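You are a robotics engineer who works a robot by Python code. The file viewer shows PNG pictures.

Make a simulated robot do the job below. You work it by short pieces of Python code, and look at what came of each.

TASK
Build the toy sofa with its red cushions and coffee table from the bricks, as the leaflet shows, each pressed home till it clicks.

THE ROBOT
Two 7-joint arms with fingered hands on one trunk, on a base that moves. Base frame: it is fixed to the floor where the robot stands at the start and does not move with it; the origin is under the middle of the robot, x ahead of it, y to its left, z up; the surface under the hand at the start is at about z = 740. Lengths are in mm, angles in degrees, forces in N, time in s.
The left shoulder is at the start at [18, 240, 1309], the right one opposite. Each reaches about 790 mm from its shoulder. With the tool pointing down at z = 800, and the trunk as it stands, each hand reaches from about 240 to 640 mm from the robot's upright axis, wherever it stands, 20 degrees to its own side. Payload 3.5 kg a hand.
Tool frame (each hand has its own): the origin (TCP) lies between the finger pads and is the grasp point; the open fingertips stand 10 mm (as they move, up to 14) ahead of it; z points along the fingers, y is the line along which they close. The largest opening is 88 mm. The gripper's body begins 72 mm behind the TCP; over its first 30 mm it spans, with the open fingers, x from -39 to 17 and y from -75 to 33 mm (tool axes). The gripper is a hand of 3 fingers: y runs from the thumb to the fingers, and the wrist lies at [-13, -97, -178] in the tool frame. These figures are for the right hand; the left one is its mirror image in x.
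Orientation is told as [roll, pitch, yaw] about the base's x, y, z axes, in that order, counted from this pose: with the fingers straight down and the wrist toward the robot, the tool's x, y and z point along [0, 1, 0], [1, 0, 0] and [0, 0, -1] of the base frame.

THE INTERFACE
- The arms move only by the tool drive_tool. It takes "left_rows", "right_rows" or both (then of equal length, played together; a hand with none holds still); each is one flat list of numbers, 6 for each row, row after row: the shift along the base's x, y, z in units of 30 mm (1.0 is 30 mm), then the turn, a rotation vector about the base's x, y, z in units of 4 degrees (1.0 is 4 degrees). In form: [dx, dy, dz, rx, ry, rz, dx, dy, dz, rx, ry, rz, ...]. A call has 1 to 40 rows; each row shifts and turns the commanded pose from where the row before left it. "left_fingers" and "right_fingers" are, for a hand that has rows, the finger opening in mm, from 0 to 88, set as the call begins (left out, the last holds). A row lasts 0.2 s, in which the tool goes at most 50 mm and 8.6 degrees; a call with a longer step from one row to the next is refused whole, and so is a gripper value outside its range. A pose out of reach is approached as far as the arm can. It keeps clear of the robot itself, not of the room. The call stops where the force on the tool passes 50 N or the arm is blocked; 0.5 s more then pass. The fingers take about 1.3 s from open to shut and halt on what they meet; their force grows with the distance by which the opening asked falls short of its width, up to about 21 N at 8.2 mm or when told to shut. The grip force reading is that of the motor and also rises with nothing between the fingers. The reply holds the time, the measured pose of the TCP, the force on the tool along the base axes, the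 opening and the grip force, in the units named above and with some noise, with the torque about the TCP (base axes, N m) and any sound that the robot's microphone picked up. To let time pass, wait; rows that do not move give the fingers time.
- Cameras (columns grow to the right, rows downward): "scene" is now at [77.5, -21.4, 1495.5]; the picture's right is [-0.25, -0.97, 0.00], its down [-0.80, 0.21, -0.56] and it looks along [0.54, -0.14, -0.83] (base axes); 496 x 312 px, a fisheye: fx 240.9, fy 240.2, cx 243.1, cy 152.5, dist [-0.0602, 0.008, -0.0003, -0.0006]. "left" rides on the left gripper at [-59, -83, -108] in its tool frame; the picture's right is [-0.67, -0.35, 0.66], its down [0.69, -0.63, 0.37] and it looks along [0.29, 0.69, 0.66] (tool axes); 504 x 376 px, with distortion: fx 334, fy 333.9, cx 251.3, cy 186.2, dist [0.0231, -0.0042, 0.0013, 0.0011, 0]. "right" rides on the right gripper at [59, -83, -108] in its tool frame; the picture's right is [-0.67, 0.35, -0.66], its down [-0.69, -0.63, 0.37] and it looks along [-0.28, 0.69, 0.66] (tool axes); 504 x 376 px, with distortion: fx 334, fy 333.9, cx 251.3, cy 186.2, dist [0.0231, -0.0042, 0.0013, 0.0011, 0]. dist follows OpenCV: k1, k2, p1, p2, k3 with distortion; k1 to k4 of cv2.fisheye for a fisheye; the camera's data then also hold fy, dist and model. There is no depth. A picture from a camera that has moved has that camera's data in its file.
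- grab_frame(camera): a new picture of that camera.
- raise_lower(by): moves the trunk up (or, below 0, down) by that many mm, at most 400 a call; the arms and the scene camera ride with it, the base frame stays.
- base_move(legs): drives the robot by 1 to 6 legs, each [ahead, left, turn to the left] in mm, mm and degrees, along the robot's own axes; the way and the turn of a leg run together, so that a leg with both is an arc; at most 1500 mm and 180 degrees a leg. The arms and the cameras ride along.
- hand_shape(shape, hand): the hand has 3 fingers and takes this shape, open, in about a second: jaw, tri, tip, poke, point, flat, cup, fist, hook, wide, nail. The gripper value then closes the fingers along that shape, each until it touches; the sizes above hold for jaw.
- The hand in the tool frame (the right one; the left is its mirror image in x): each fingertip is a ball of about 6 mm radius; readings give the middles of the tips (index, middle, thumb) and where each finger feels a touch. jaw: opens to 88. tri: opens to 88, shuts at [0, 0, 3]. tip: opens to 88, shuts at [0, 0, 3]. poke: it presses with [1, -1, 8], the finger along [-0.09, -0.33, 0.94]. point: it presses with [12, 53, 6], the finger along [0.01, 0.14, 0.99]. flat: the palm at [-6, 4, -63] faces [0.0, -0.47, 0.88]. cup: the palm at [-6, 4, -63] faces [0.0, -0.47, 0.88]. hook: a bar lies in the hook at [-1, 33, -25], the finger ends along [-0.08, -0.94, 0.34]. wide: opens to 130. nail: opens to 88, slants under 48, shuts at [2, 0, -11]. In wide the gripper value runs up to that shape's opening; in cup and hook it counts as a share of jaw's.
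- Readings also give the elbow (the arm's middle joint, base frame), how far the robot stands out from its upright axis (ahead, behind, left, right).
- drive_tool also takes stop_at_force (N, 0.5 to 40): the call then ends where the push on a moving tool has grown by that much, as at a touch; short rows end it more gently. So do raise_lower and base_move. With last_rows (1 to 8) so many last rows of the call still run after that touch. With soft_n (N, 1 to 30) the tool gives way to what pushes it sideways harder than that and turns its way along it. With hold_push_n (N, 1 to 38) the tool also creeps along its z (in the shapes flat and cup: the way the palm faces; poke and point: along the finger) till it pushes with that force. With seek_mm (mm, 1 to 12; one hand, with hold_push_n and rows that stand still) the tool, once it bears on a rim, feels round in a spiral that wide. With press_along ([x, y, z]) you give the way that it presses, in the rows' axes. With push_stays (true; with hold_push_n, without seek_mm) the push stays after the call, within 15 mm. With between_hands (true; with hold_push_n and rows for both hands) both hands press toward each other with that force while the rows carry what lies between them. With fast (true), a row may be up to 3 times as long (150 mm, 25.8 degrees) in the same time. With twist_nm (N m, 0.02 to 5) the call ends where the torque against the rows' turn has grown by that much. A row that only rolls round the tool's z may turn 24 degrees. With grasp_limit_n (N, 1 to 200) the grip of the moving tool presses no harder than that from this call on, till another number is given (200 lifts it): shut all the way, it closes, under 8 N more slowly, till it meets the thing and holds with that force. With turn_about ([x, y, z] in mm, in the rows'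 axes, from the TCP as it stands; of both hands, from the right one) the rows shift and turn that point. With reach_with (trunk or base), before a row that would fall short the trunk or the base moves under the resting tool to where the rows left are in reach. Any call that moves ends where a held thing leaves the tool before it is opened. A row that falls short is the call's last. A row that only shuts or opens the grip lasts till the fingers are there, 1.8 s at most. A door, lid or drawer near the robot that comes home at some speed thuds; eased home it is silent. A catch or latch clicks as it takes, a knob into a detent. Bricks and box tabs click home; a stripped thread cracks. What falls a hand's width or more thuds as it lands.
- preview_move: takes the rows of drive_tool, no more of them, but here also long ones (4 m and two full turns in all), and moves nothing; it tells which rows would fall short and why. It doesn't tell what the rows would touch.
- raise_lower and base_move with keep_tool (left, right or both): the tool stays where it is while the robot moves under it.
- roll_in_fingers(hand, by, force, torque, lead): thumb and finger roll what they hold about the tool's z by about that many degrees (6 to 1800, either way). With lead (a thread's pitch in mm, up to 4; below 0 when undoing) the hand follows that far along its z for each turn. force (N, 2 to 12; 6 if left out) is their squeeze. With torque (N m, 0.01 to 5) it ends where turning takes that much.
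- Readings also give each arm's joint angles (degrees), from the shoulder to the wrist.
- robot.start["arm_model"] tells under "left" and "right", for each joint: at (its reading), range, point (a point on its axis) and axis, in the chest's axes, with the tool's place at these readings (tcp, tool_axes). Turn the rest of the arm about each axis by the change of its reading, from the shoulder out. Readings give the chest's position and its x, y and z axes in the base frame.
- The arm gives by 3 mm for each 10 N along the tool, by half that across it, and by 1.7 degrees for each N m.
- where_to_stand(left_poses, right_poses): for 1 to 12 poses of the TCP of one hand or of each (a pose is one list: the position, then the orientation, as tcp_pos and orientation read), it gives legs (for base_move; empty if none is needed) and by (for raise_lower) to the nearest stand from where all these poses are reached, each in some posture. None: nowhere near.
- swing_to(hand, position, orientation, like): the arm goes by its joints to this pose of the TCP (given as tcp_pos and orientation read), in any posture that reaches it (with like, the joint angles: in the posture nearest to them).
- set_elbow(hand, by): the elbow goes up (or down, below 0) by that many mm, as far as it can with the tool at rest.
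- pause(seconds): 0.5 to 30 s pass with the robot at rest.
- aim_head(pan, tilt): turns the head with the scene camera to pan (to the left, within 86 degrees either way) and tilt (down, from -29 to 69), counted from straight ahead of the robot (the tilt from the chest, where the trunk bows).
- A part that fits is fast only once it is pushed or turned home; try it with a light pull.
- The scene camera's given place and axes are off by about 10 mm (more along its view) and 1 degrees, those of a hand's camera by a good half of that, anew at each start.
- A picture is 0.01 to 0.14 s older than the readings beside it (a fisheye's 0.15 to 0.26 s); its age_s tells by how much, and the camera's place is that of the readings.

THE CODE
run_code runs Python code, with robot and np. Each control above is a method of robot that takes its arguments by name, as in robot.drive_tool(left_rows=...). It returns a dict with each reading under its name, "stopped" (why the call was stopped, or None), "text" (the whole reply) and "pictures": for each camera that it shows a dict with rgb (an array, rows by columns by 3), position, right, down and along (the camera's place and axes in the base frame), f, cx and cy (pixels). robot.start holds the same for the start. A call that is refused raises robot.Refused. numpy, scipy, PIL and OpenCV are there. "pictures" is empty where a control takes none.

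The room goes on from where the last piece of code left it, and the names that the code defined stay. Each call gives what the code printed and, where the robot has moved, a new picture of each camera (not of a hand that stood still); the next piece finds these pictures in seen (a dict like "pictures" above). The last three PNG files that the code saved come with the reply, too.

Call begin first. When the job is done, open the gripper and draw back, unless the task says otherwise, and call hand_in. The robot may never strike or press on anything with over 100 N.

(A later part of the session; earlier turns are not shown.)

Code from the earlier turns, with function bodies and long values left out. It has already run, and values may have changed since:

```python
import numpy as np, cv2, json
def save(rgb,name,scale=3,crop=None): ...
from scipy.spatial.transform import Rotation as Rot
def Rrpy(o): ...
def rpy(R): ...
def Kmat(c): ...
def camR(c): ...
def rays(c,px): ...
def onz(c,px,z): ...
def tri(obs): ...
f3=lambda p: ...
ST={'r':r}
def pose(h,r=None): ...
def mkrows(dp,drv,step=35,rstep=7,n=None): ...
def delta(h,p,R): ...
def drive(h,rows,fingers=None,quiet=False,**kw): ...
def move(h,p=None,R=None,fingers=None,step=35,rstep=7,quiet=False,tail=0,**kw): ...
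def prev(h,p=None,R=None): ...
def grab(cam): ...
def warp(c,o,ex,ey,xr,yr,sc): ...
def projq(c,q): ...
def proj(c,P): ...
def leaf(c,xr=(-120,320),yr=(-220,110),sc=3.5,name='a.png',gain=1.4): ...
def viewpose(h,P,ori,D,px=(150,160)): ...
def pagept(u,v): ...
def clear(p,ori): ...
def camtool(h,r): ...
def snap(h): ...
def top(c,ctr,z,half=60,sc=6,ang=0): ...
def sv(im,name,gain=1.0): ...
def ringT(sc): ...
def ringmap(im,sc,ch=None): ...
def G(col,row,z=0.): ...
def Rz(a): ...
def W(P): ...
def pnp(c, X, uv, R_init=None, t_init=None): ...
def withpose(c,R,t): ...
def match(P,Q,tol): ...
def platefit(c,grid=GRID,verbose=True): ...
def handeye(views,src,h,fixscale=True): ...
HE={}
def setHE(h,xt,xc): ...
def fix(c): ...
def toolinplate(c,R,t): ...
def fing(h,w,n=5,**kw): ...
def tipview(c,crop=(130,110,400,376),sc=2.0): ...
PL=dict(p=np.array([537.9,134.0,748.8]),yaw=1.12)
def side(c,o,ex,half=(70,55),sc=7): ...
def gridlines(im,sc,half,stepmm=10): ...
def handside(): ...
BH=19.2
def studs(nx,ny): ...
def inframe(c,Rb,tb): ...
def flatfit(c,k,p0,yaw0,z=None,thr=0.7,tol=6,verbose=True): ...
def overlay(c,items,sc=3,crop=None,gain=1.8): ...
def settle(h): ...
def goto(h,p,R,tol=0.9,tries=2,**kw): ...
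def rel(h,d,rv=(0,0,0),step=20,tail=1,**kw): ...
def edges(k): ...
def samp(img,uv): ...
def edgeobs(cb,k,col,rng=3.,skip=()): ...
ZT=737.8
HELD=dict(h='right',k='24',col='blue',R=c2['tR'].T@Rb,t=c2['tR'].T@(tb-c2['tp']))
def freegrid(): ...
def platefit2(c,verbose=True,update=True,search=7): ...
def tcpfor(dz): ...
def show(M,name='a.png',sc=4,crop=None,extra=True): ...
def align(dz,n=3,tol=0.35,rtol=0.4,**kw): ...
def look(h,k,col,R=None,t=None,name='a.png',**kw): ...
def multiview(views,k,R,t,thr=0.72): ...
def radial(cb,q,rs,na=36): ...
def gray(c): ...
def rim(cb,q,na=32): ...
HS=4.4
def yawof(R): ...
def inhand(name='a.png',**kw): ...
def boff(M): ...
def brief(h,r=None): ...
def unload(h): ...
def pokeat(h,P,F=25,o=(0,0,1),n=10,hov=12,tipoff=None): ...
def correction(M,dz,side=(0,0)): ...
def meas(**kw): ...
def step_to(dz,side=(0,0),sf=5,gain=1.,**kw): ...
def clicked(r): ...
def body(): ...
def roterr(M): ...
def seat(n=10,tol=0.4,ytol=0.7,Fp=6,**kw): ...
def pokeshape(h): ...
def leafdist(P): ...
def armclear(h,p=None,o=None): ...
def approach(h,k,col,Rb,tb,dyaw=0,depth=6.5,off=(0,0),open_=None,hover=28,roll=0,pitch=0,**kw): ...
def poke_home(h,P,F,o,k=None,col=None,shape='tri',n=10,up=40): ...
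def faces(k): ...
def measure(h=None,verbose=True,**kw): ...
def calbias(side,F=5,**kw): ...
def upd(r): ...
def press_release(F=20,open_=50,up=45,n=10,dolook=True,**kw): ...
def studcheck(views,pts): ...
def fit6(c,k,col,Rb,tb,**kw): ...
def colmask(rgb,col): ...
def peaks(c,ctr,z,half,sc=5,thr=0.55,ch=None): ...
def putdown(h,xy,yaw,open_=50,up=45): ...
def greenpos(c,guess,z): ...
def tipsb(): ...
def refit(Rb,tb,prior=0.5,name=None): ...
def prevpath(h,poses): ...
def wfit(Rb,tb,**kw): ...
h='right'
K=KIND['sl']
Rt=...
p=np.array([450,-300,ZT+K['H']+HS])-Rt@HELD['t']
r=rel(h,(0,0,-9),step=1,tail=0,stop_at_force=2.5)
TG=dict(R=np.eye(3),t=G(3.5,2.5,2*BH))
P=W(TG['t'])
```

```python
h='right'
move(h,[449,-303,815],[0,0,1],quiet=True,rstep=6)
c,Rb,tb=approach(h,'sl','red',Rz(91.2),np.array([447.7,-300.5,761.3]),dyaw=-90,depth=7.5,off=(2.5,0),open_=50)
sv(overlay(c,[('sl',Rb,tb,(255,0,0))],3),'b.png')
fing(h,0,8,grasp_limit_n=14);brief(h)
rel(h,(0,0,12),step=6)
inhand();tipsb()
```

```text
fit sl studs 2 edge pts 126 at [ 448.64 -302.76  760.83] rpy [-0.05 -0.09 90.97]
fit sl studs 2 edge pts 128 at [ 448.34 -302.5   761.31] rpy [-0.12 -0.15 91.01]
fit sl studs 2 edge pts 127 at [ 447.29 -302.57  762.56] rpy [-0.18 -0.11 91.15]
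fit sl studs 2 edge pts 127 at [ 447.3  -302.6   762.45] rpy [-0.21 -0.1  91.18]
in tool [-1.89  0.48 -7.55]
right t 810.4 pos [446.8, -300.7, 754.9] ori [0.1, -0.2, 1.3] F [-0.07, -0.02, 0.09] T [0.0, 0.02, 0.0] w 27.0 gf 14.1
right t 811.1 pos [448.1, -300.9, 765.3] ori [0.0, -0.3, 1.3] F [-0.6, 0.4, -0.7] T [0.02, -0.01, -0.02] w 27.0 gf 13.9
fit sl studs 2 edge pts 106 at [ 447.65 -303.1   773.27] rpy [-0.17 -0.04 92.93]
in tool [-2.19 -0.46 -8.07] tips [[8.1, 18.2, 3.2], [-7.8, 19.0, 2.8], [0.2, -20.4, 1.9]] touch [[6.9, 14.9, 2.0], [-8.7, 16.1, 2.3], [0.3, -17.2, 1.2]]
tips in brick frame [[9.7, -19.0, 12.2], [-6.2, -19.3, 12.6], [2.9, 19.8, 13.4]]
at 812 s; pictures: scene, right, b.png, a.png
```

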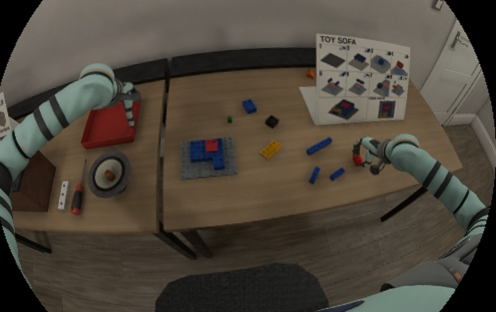

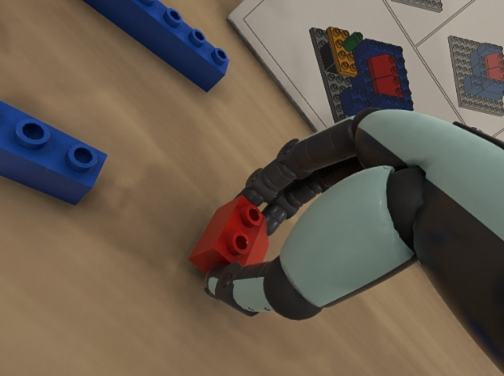

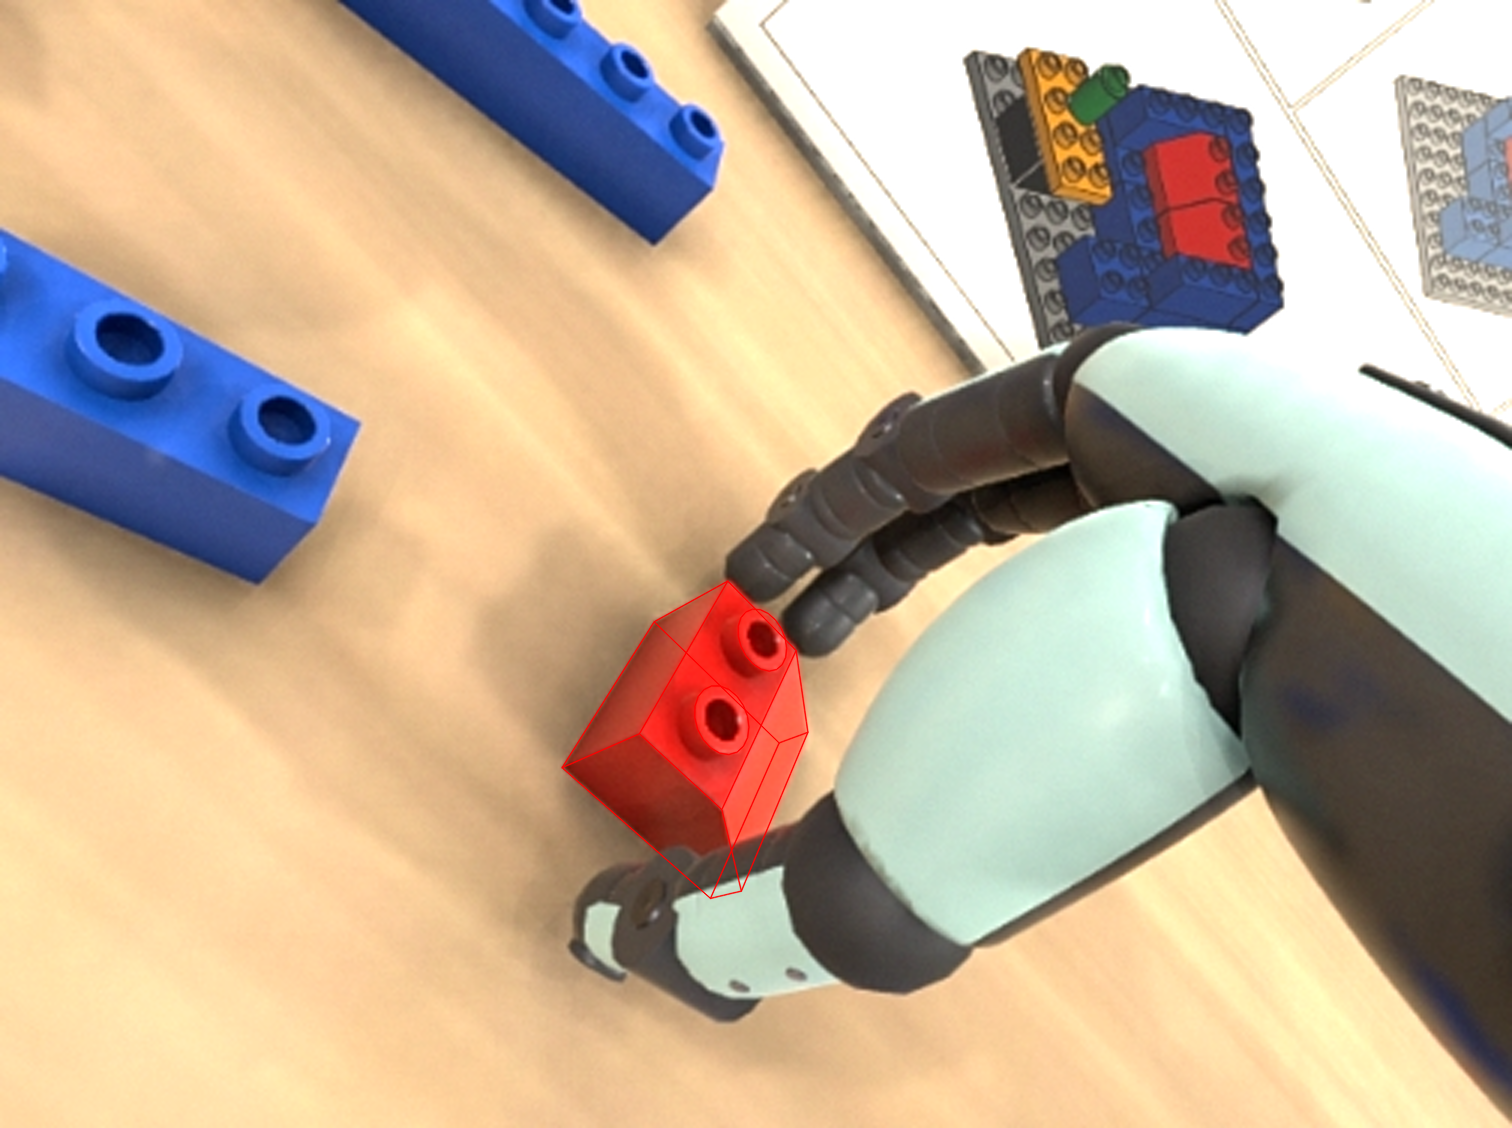

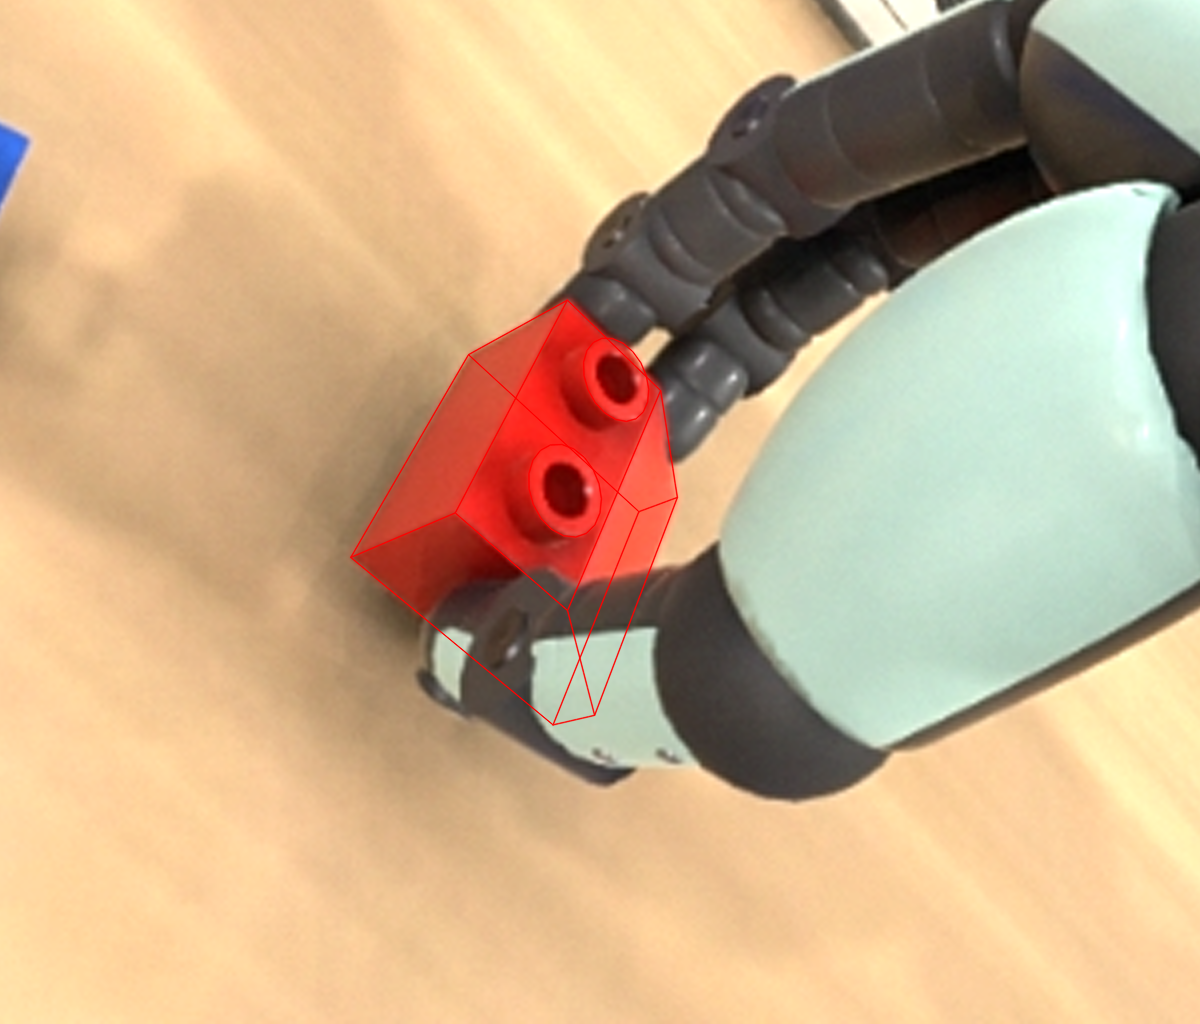

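```python
move(h,[440,-300,805],[0,0,1],quiet=True)
move(h,[410,100,805],[0,0,0],quiet=True)
inhand(None)
putdown(h,(410,105),90,open_=50,up=50)
c=fix(snap(h))
move(h,[430,-130,880],[0,0,10],quiet=True);brief(h)
```

```text
fit sl studs 2 edge pts 106 at [414.27  96.6  812.88] rpy [ 0.24 -0.46 91.81]
in tool [-2.36 -0.36 -7.59] tips [[8.1, 18.2, 3.2], [-7.8, 19.0, 2.8], [0.2, -20.4, 1.9]] touch [[8.1, 15.1, 3.1], [-7.8, 14.7, 2.9], [0.2, -17.2, 2.4]]
   >> stopped in row 7 (right hand): the force on the tool changed by as much as was asked; the commanded pose now lies on the row's line, as far along as the tool got
right t 821.5 pos [410.7, 107.6, 754.2] ori [-0.1, -0.3, -1.6] F [0.6, -0.2, -0.1] T [0.0, -0.01, 0.0] w 27.0 gf 14.2
base [18.4, 117.4, -0.2] chest [35.5, 122.7, 1150.2] pitch 8.1 elbows [327.7, 542.9, 1110.5] [198.2, -140.5, 869.2] [-227.0, 228.0] None
right t 827.7 pos [429.5, -128.2, 881.0] ori [0.1, 0.0, 10.1] F [0.7, 0.4, 0.0] T [0.0, -0.02, -0.01] w 48.5 gf 0.2
at 828 s; pictures: scene, right
```

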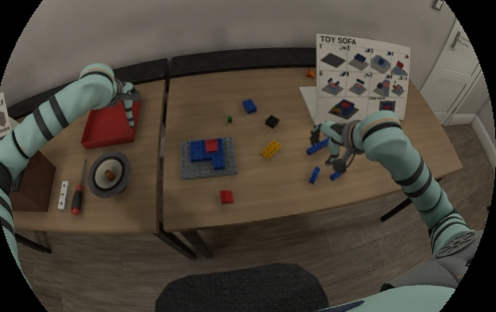

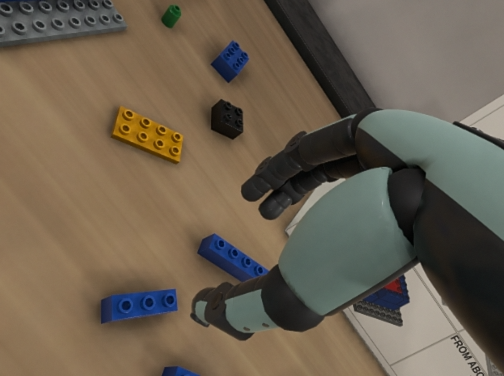

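```python
h='left'
move(h,[500,170,890],[0,0,0],quiet=True);body()
move(h,[410,108,830],[0,0,0],quiet=True,fingers=50);body()
c,Rb,tb=approach(h,'sl','red',Rz(90),np.array([410,105,761.3]),dyaw=-90,depth=8,off=(3.8,0),open_=50)
sv(overlay(c,[('sl',Rb,tb,(255,0,0))],3),'b.png');brief(h)
```

```text
base [18.4, 117.4, -0.2] chest [35.5, 120.3, 1150.2] pitch 8.0 elbows [362.2, 469.5, 1083.1] [139.4, -345.4, 954.0] [-227.0, 228.0] None
base [18.4, 117.4, -0.2] chest [35.3, 118.6, 1149.3] pitch 8.1 elbows [364.1, 403.1, 1029.4] [142.6, -341.2, 956.4] [-227.0, 228.0] None
fit sl studs 2 edge pts 103 at [411.23 105.44 761.47] rpy [-0.12 -0.32 89.47]
fit sl studs 2 edge pts 107 at [411.27 105.44 760.52] rpy [-0.17 -0.22 89.43]
fit sl studs 2 edge pts 119 at [410.94 106.23 760.16] rpy [-0.31 -0.26 89.29]
fit sl studs 2 edge pts 115 at [410.99 106.29 760.17] rpy [-0.32 -0.13 89.22]
in tool [-3.67  0.74 -8.08]
left t 837.8 pos [410.3, 110.0, 752.1] ori [0.2, 0.0, -0.7] F [0.14, 0.63, 0.04] T [0.01, 0.02, 0.04] w 49.7 gf 0.1
at 838 s; pictures: scene, left, b.png
```

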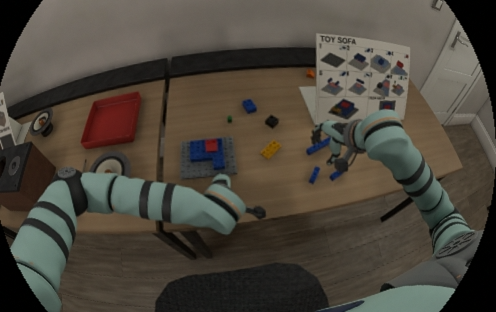

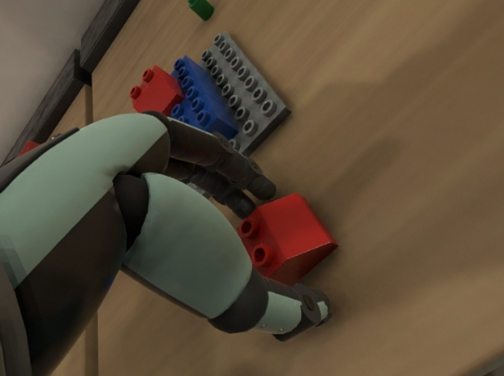

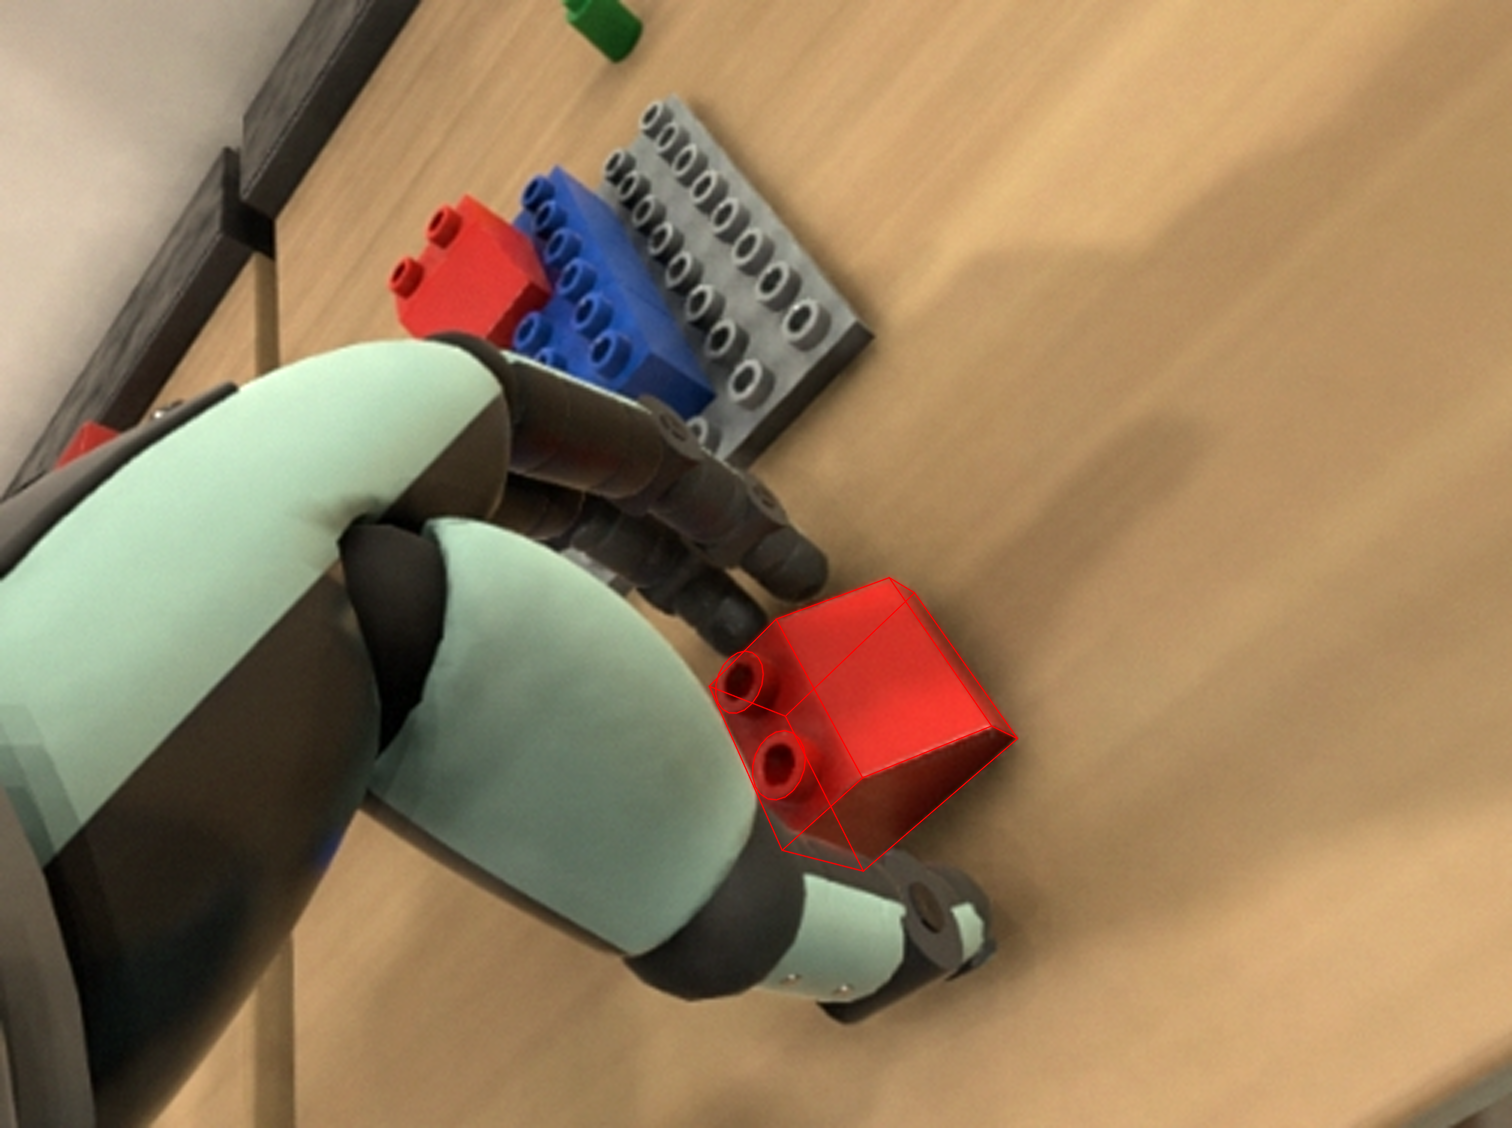

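```python
fing(h,0,8,grasp_limit_n=14);brief(h)
rel(h,(0,0,12),step=6)
inhand(None);tipsb()
p,Rt=tcpfor(50);print(p,prevpath(h,[([410,110,845],[0,0,0]),(p+[-6,21,0],Rt)]))
move(h,[410,110,845],[0,0,0],quiet=True)
goto(h,p+[-6,21,0],Rt);body()
ST['bias']=0
M=measure(h);show(M)
```

```text
left t 840.8 pos [410.3, 110.0, 752.1] ori [0.2, 0.0, -0.7] F [0.0, 0.02, 0.11] T [0.01, -0.03, 0.01] w 26.2 gf 13.9
left t 841.7 pos [410.2, 109.8, 765.1] ori [0.1, 0.0, -0.7] F [-0.5, 0.0, 0.5] T [0.03, 0.03, -0.03] w 26.2 gf 14.1
fit sl studs 1 edge pts 100 at [408.81 106.   773.51] rpy [-0.2 -0.5 87. ]
in tool [-3.71 -1.34 -8.41] tips [[-7.5, 18.4, 2.3], [7.5, 18.6, 3.5], [0.0, -20.2, 2.4]] touch [[-7.3, 15.1, 3.0], [6.8, 15.1, 3.5], [0.3, -16.9, 1.9]]
tips in brick frame [[-3.1, -19.8, 12.7], [11.9, -19.4, 11.4], [2.9, 19.0, 12.7]]
14 every row is in reach
[564.82 158.52 829.81] True
base [18.4, 117.4, -0.2] chest [35.6, 120.7, 1150.9] pitch 8.1 elbows [366.2, 462.8, 1086.5] [141.1, -344.6, 956.8] [-227.0, 228.0] None
plate n 46 rms 0.09 at [545.34 143.32 749.16] rpy [-0.04  0.07 -2.57]
 held: studs 1 edges 67 in tool [-3.31 -1.08 -7.91] | off target [-6.69 21.26 51.2 ] rot [0.85 1.73 1.57]
at 850 s; pictures: scene, left, a.png
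```

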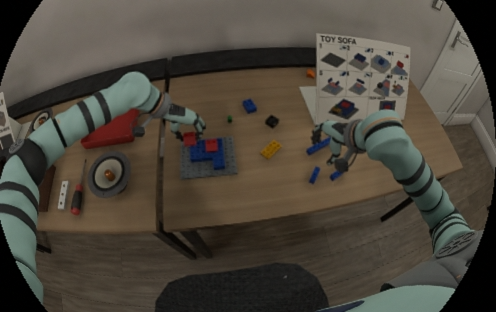

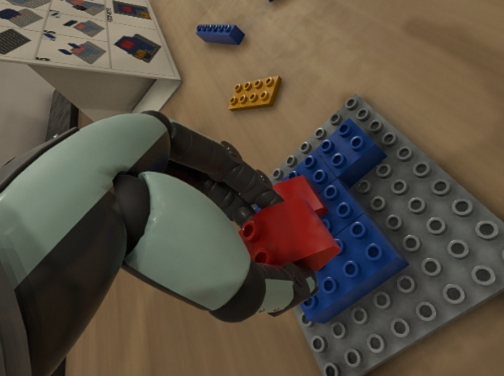

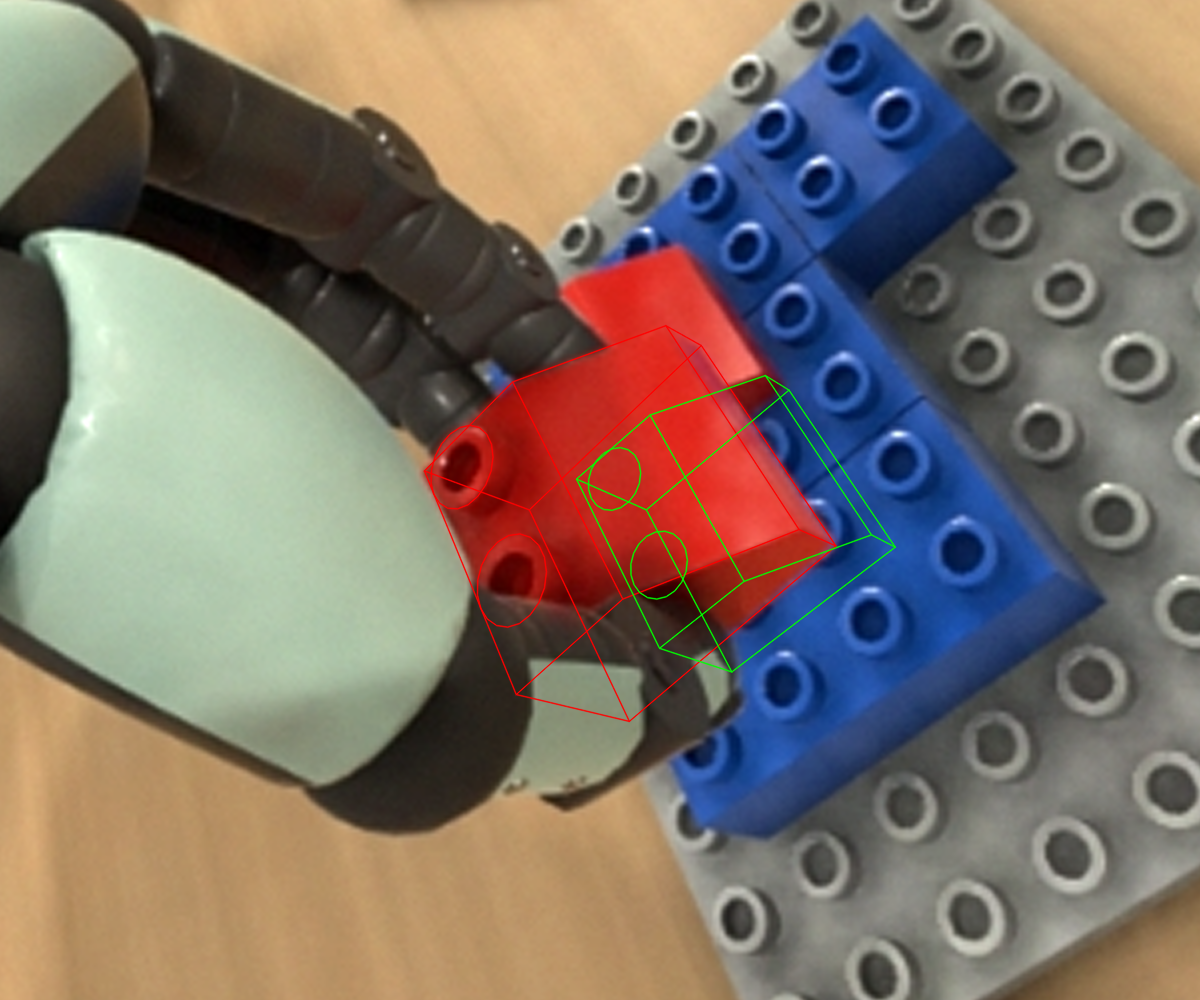

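```python
side=(-6,21)
M=step_to(28,side,gain=0.9);M=step_to(14,side,gain=0.9);print(ST['r']['stopped']);M=step_to(7,side);show(M)
```

```text
n45 s1 e83 bottom [-6.8  22.72 30.03] rot [ 0.45  0.21 -0.93] tool [-2.9  -1.28 -8.02] F [0.31, -0.1, -0.01] plate [544.42 143.92] -2.59
  n45 s1 e85 bottom [-6.01 20.9  16.26] rot [-0.44 -1.19  0.52] tool [-3.46 -1.86 -8.24] F [-0.44, 0.37, 0.07] plate [545.17 143.36] -2.55
None
  n44 s1 e100 bottom [-6.08 20.72  6.98] rot [-0.19  0.36 -0.28] tool [-3.35 -1.77 -8.13] F [0.16, -0.11, -0.07] plate [545.2  144.52] -2.60
at 854 s; pictures: scene, left, a.png
```

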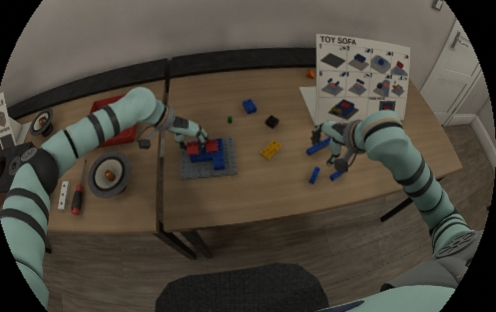

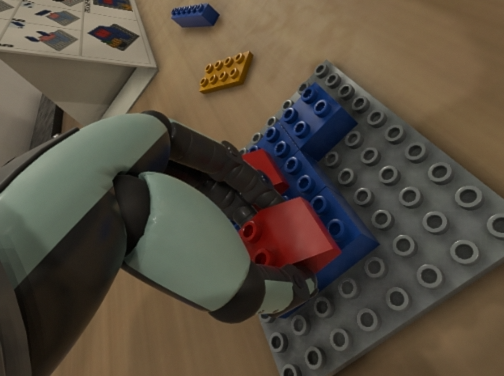

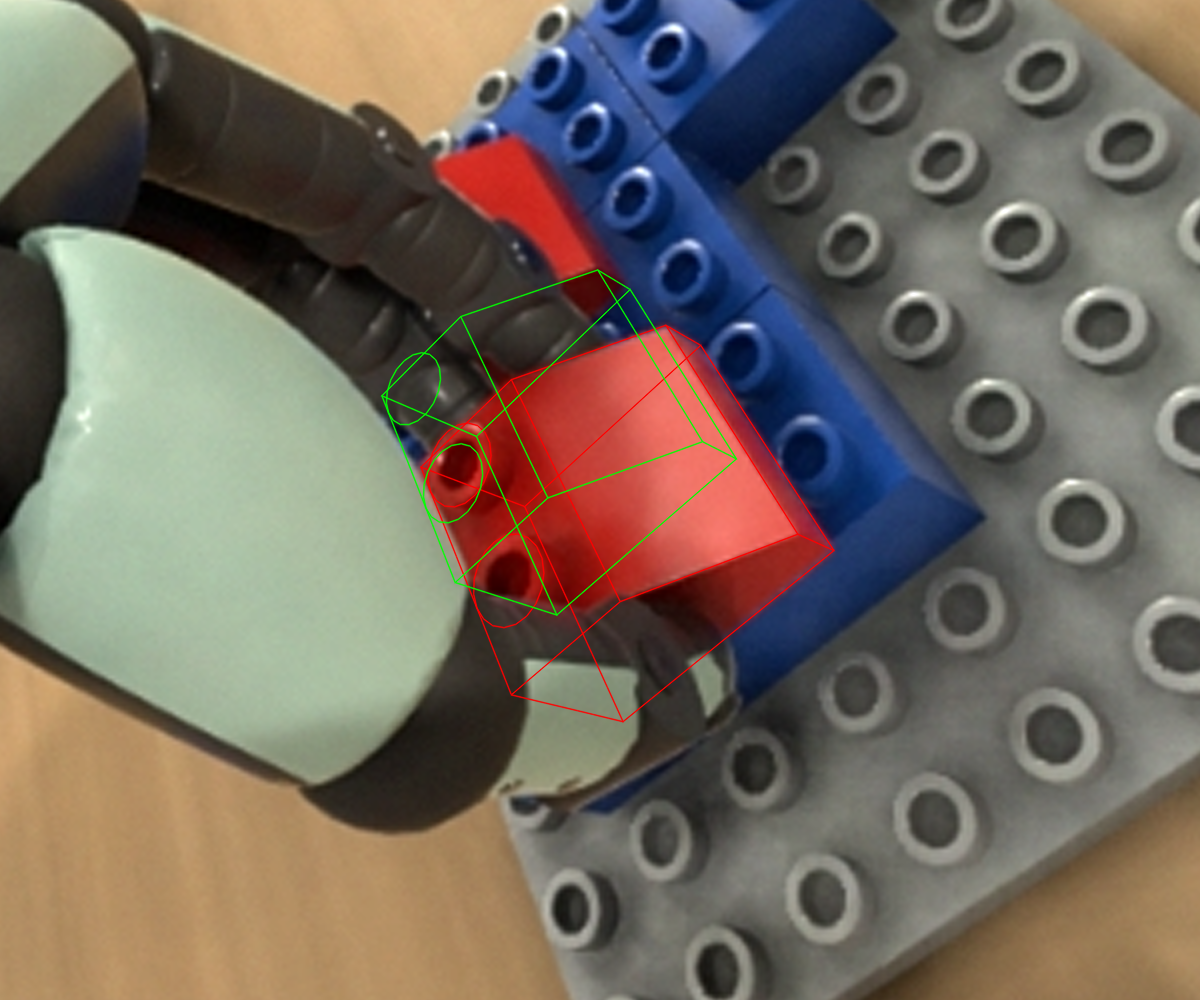

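```python
drive(h,[0]*6*7,hold_push_n=2,quiet=True,press_along=[0,0,-1]);M=meas()
if boff(M)[2]<5.3:
    drive(h,[0]*6*4,fingers=0,grasp_limit_n=5,quiet=True)
    r=fing(h,36,5,grasp_limit_n=200);brief(h);print(r.get('left_touch'),r['left_fingertips'])
    M=look(h,'sl','red',t=TG['t']+[-6,21,4.3])
```

```text
n42 s1 e95 bottom [-6.27 20.57  3.67] rot [-0.37  0.42  0.7 ] tool [-3.44 -1.81 -8.36] F [-0.57, 1.02, 3.35] plate [544.35 145.03] -2.61
left t 859.9 pos [560.4, 177.9, 781.0] ori [0.6, -0.7, -91.0] F [-0.08, 0.39, 1.08] T [0.0, 0.03, 0.0] w 35.1 gf 0.0
None [[-7.0, 22.6, 3.0], [7.5, 21.7, 1.5], [0.5, -26.2, 3.7]]
plate n 40 rms 0.11 at [545.04 139.13 748.38] rpy [-0.09 -0.06 -3.16]
 brick: studs 1 edges 95 off target [-6.28 23.4   4.17] rot [-0.03  0.35  1.84]
at 860 s; pictures: scene, left, a.png
```

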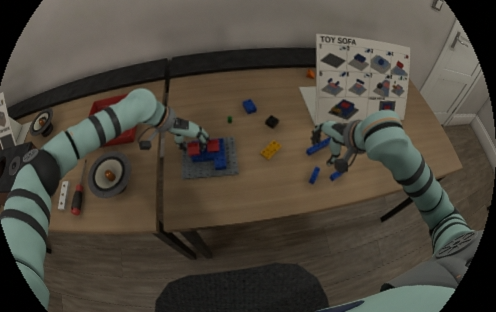

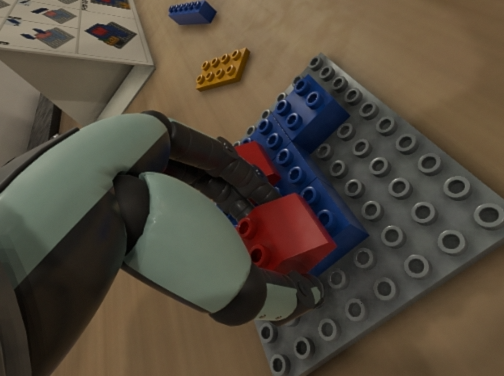

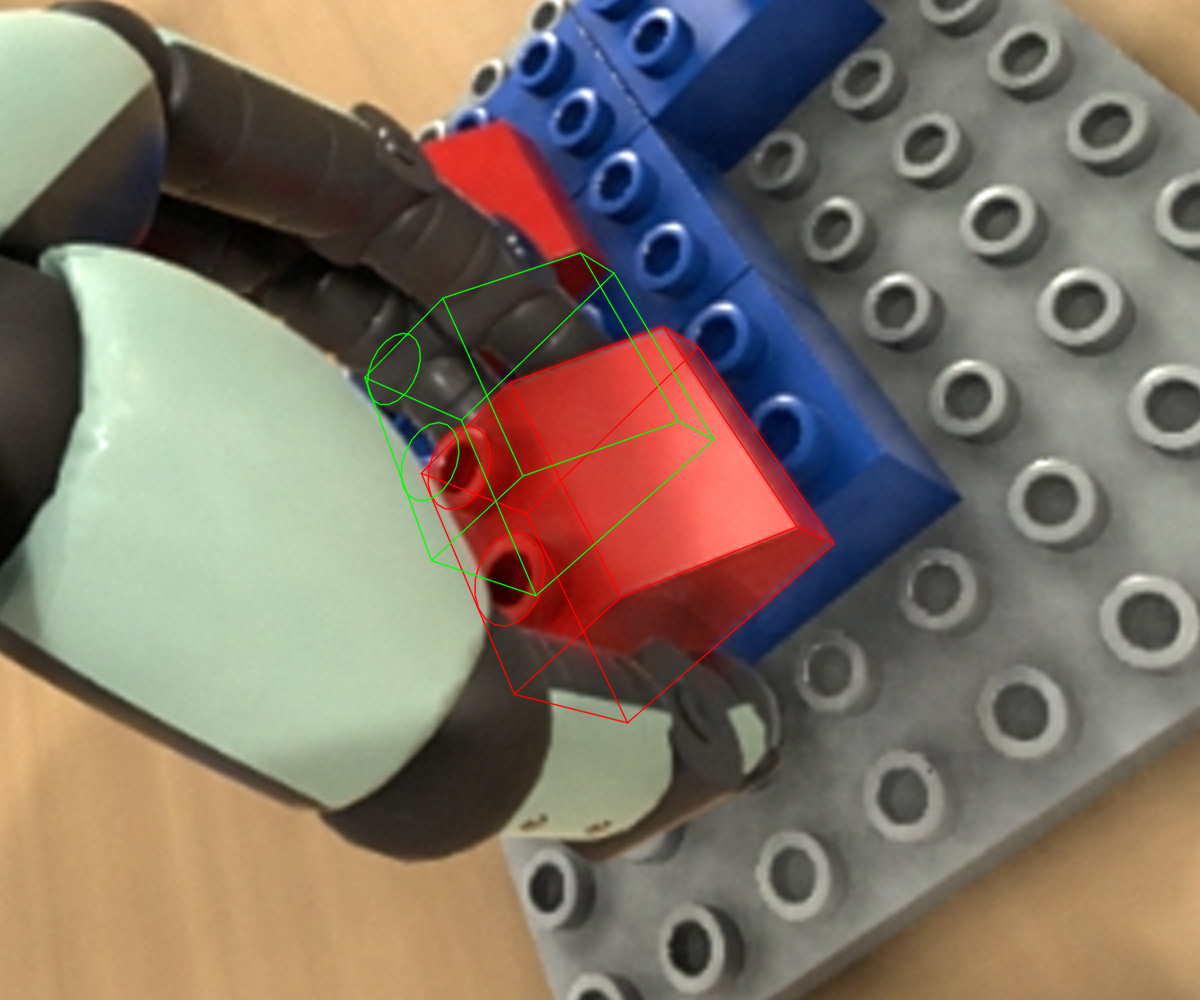

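```python
rel(h,(0,0,6),step=2,quiet=True);rel(h,(0,0,32),step=6,quiet=True)
M=look(h,'sl','red',t=TG['t']+[-6,23.4,4.3]);SLP=(M['Rb'],M['tb'])
P=W(SLP[1]);print(P)
print(prevpath(h,[(P+[8,0,45],[0,0,-50]),(P+[11,0,40],[0,20,-2]),(P+[11,0,-3],[0,20,-2]),(P+[17,-23,-3],[0,20,-3])]))
```

```text
plate n 49 rms 0.11 at [545.19 141.27 748.86] rpy [-0.07 -0.05 -3.17]
 brick: studs 2 edges 117 off target [-6.39 23.22  4.1 ] rot [ 0.7  -0.21  2.39]
[556.95 179.9  791.36]
15 every row is in reach
True
at 864 s; pictures: scene, left, a.png
```

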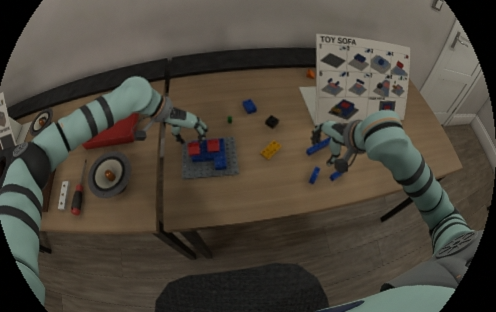

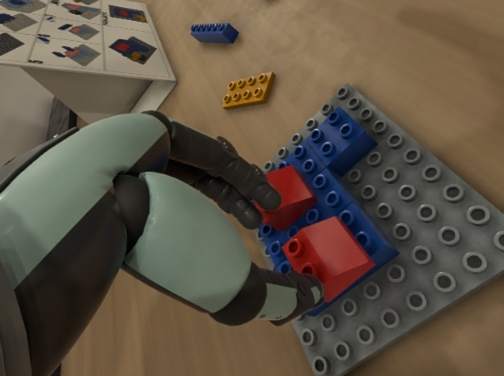

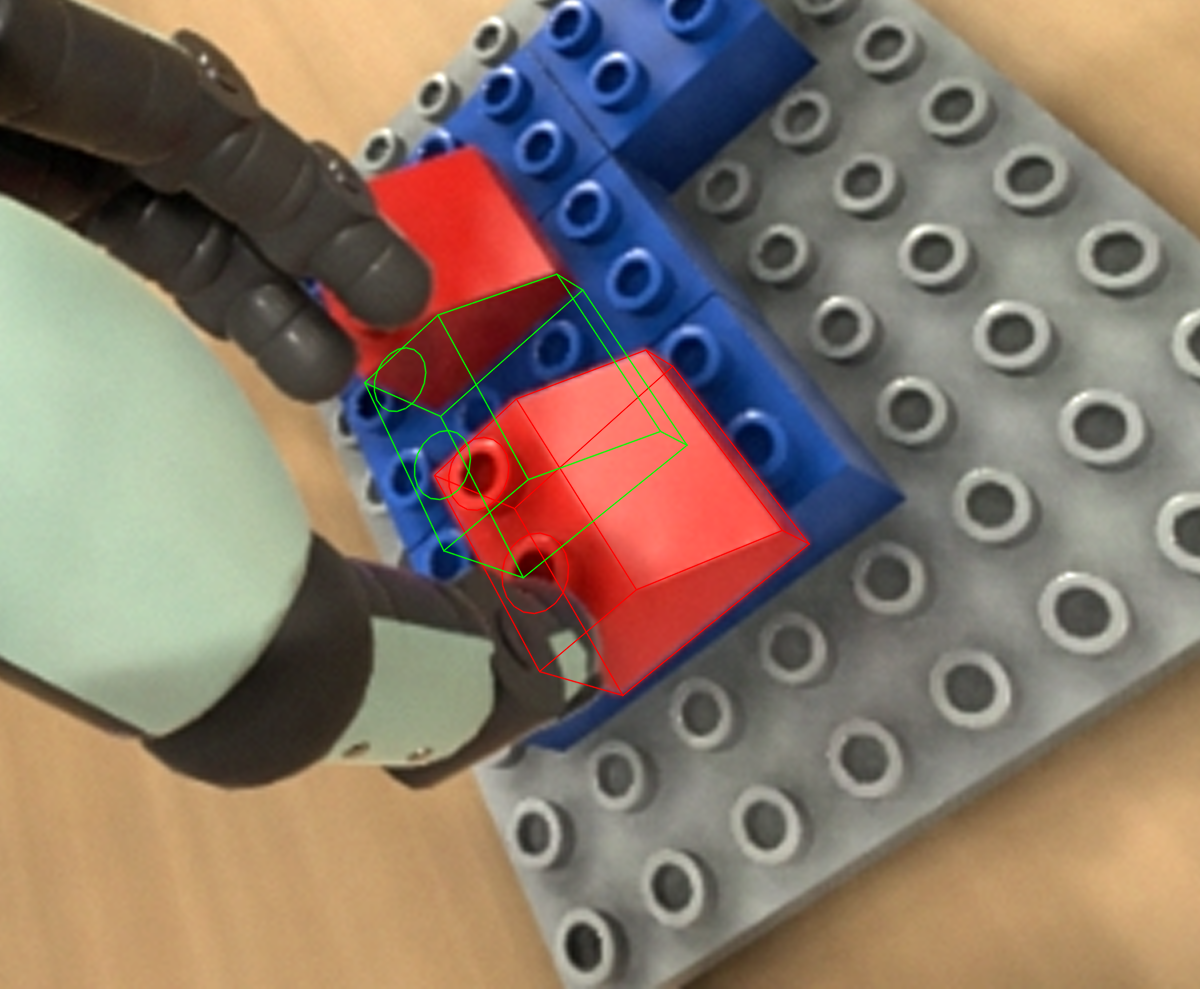

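```python
def servo_tool(h,M,pt,Rt,step=6,sf=3):
    dp=Rz(PL['yaw'])@(pt-M['pt']);drv=Rz(PL['yaw'])@Rot.from_matrix(Rt@M['Rt'].T).as_rotvec(degrees=True)
    r=drive(h,mkrows(dp,drv,step=step)+[0]*6,quiet=True,stop_at_force=sf);return dp,drv
OFF=np.array([8.5,0,-5.8]);PIT=21
yw=PL['yaw']+yawof(SLP[0])
move(h,P+[8,0,50],[0,0,-50],quiet=True,fingers=26)
goto(h,P+OFF+[0,0,35],[0,PIT,yw]);brief(h);body();print(ST['r']['left_joint angles'])
M=look(h,'sl','red',R=SLP[0],t=SLP[1])
```

```text
left t 868.1 pos [565.5, 180.0, 820.4] ori [0.2, 21.1, -0.8] F [-0.12, 0.29, -0.19] T [-0.03, -0.02, 0.01] w 27.9 gf 0.0
base [18.4, 117.4, -0.2] chest [34.5, 121.6, 1152.3] pitch 7.9 elbows [391.5, 410.0, 1148.9] [139.9, -344.5, 958.0] [-228.0, 227.0] None
[92.1, 33.6, -98.8, 78.4, 96.3, -66.9, 88.1]
plate n 49 rms 0.12 at [544.67 137.94 749.15] rpy [ 0.05 -0.12 -3.11]
 brick: studs 2 edges 117 off target [-6.35 23.41  4.31] rot [0.17 0.27 2.34]
at 869 s; pictures: scene, left, a.png
```

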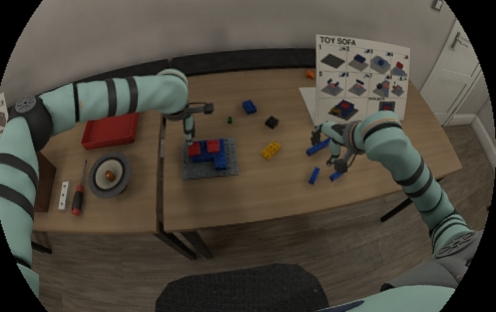

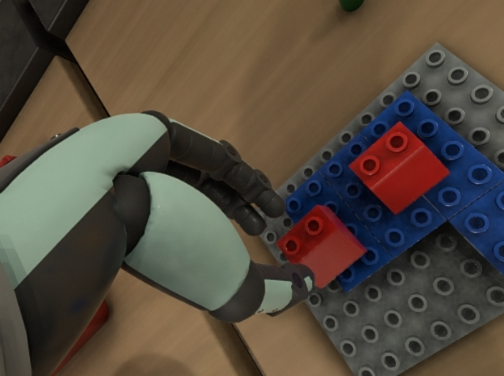

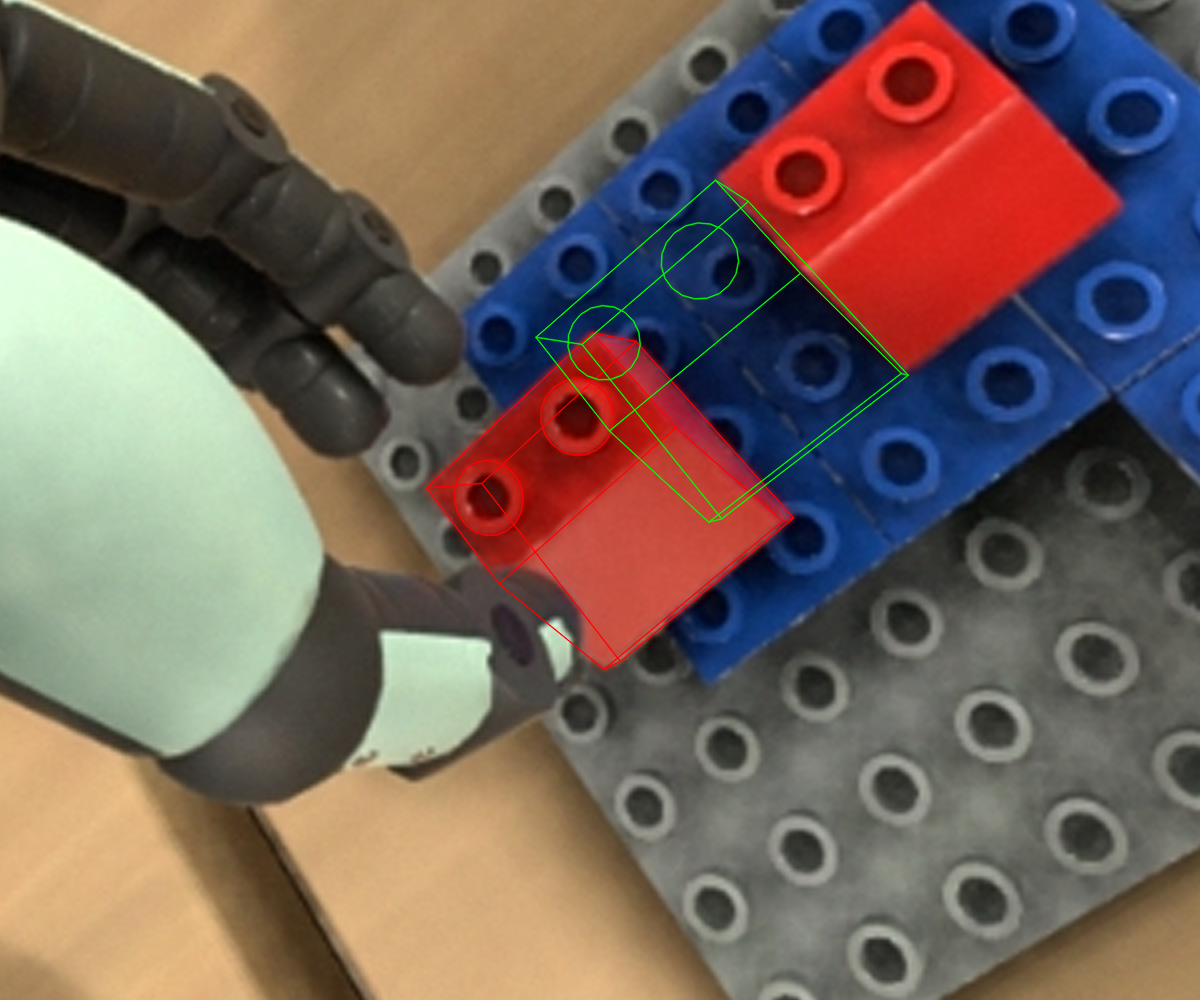

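```python
print([j['range'] for j in robot.start['arm_model']['left']['joints']] if 'joints' in robot.start['arm_model']['left'] else robot.start['arm_model']['left'])
for dz in (16,7,1.5,0):
    Rb,tb=M['Rb'],M['tb'];Rt=Rrpy([0,PIT,yawof(Rb)]);pt=tb+Rz(yawof(Rb))@OFF+[0,0,dz]
    dp,drv=servo_tool(h,M,pt,Rt,step=4)
    M=look(h,'sl','red',R=Rb,t=tb);print(dz,'moved',dp,'tcp-brick',M['pt']-M['tb'],ST['r'].get('left_touch'),ST['r']['left_mean force'])
    if ST['r'].get('left_touch') or np.linalg.norm(M['tb']-tb)>1: break
print(ST['r']['left_joint angles'],ST['r']['left_fingertips'])
```

```text
{'at': [9.56, -6.8, -17.37, 127.82, 29.16, -126.96, 56.6], 'range': [[-66.0, 170.0], [-23.0, 147.0], [-147.0, 147.0], [2.0, 144.0], [-164.0, 164.0], [-164.0, 164.0], [-172.0, 172.0]], 'point': [[38.3, 174.1, 1.0], [41.6, 241.4, 1.2], [55.4, 230.3, -87.4], [114.3, 194.5, -288.7], [192.0, 167.8, -239.2], [315.2, 129.8, -93.7], [349.0, 129.8, -137.0]], 'axis': [[0.0004, -0.9556, -0.2947], [0.9859, -0.049, 0.16], [-0.153, 0.1229, 0.9806], [-0.3589, -0.9314, 0.0608], [-0.6335, 0.1953, -0.7487], [-0.8775, -0.477, -0.05], [-0.615, 0.0002, 0.7885]], 'slides': [False, False, False, False, False, False, False], 'tcp': [415.0, 117.1, -269.9], 'tool_axes': [[-0.0003, 1.0, -0.0005], [0.9999, 0.0004, 0.0166], [0.0166, -0.0005, -0.9999]]}
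plate n 44 rms 0.14 at [544.05 139.03 748.26] rpy [ 0.05 -0.15 -3.1 ]
 brick: studs 2 edges 101 off target [-6.3  23.47  4.31] rot [-0.07  0.35  2.16]
16 moved [ -0.81  -3.41 -18.26] tcp-brick [ 7.91 -0.54 11.46] None [-0.04, 0.08, 0.32]
plate n 43 rms 0.13 at [543.   137.93 748.09] rpy [ 0.1  -0.11 -3.21]
 brick: studs 2 edges 87 off target [-6.36 23.37  4.34] rot [0.18 0.18 2.23]
7 moved [  0.63   0.83 -10.26] tcp-brick [8.09 1.33 0.37] None [-0.27, -0.09, -0.36]
plate n 41 rms 0.16 at [543.92 138.18 749.76] rpy [-0.03 -0.23 -3.16]
 brick: studs 2 edges 83 off target [-6.24 23.5   4.14] rot [-0.05  0.43  2.05]
1.5 moved [ 0.35 -1.02 -4.67] tcp-brick [ 8.27  0.95 -3.65] None [0.31, -0.05, -0.13]
plate n 39 rms 0.14 at [543.76 139.64 748.81] rpy [-0.06 -0.15 -3.15]
 brick: studs 1 edges 83 off target [-6.44 23.25  4.88] rot [0.16 0.1  1.82]
0 moved [ 0.19 -0.65 -2.15] tcp-brick [ 8.85 -0.17 -6.5 ] None [0.1, 0.26, 0.1]
[88.6, 30.4, -99.4, 74.6, 92.4, -64.1, 87.9] [[-7.5, 20.2, 2.8], [7.8, 19.4, 2.8], [-0.1, -19.8, 1.6]]
at 875 s; pictures: scene, left, a.png
```

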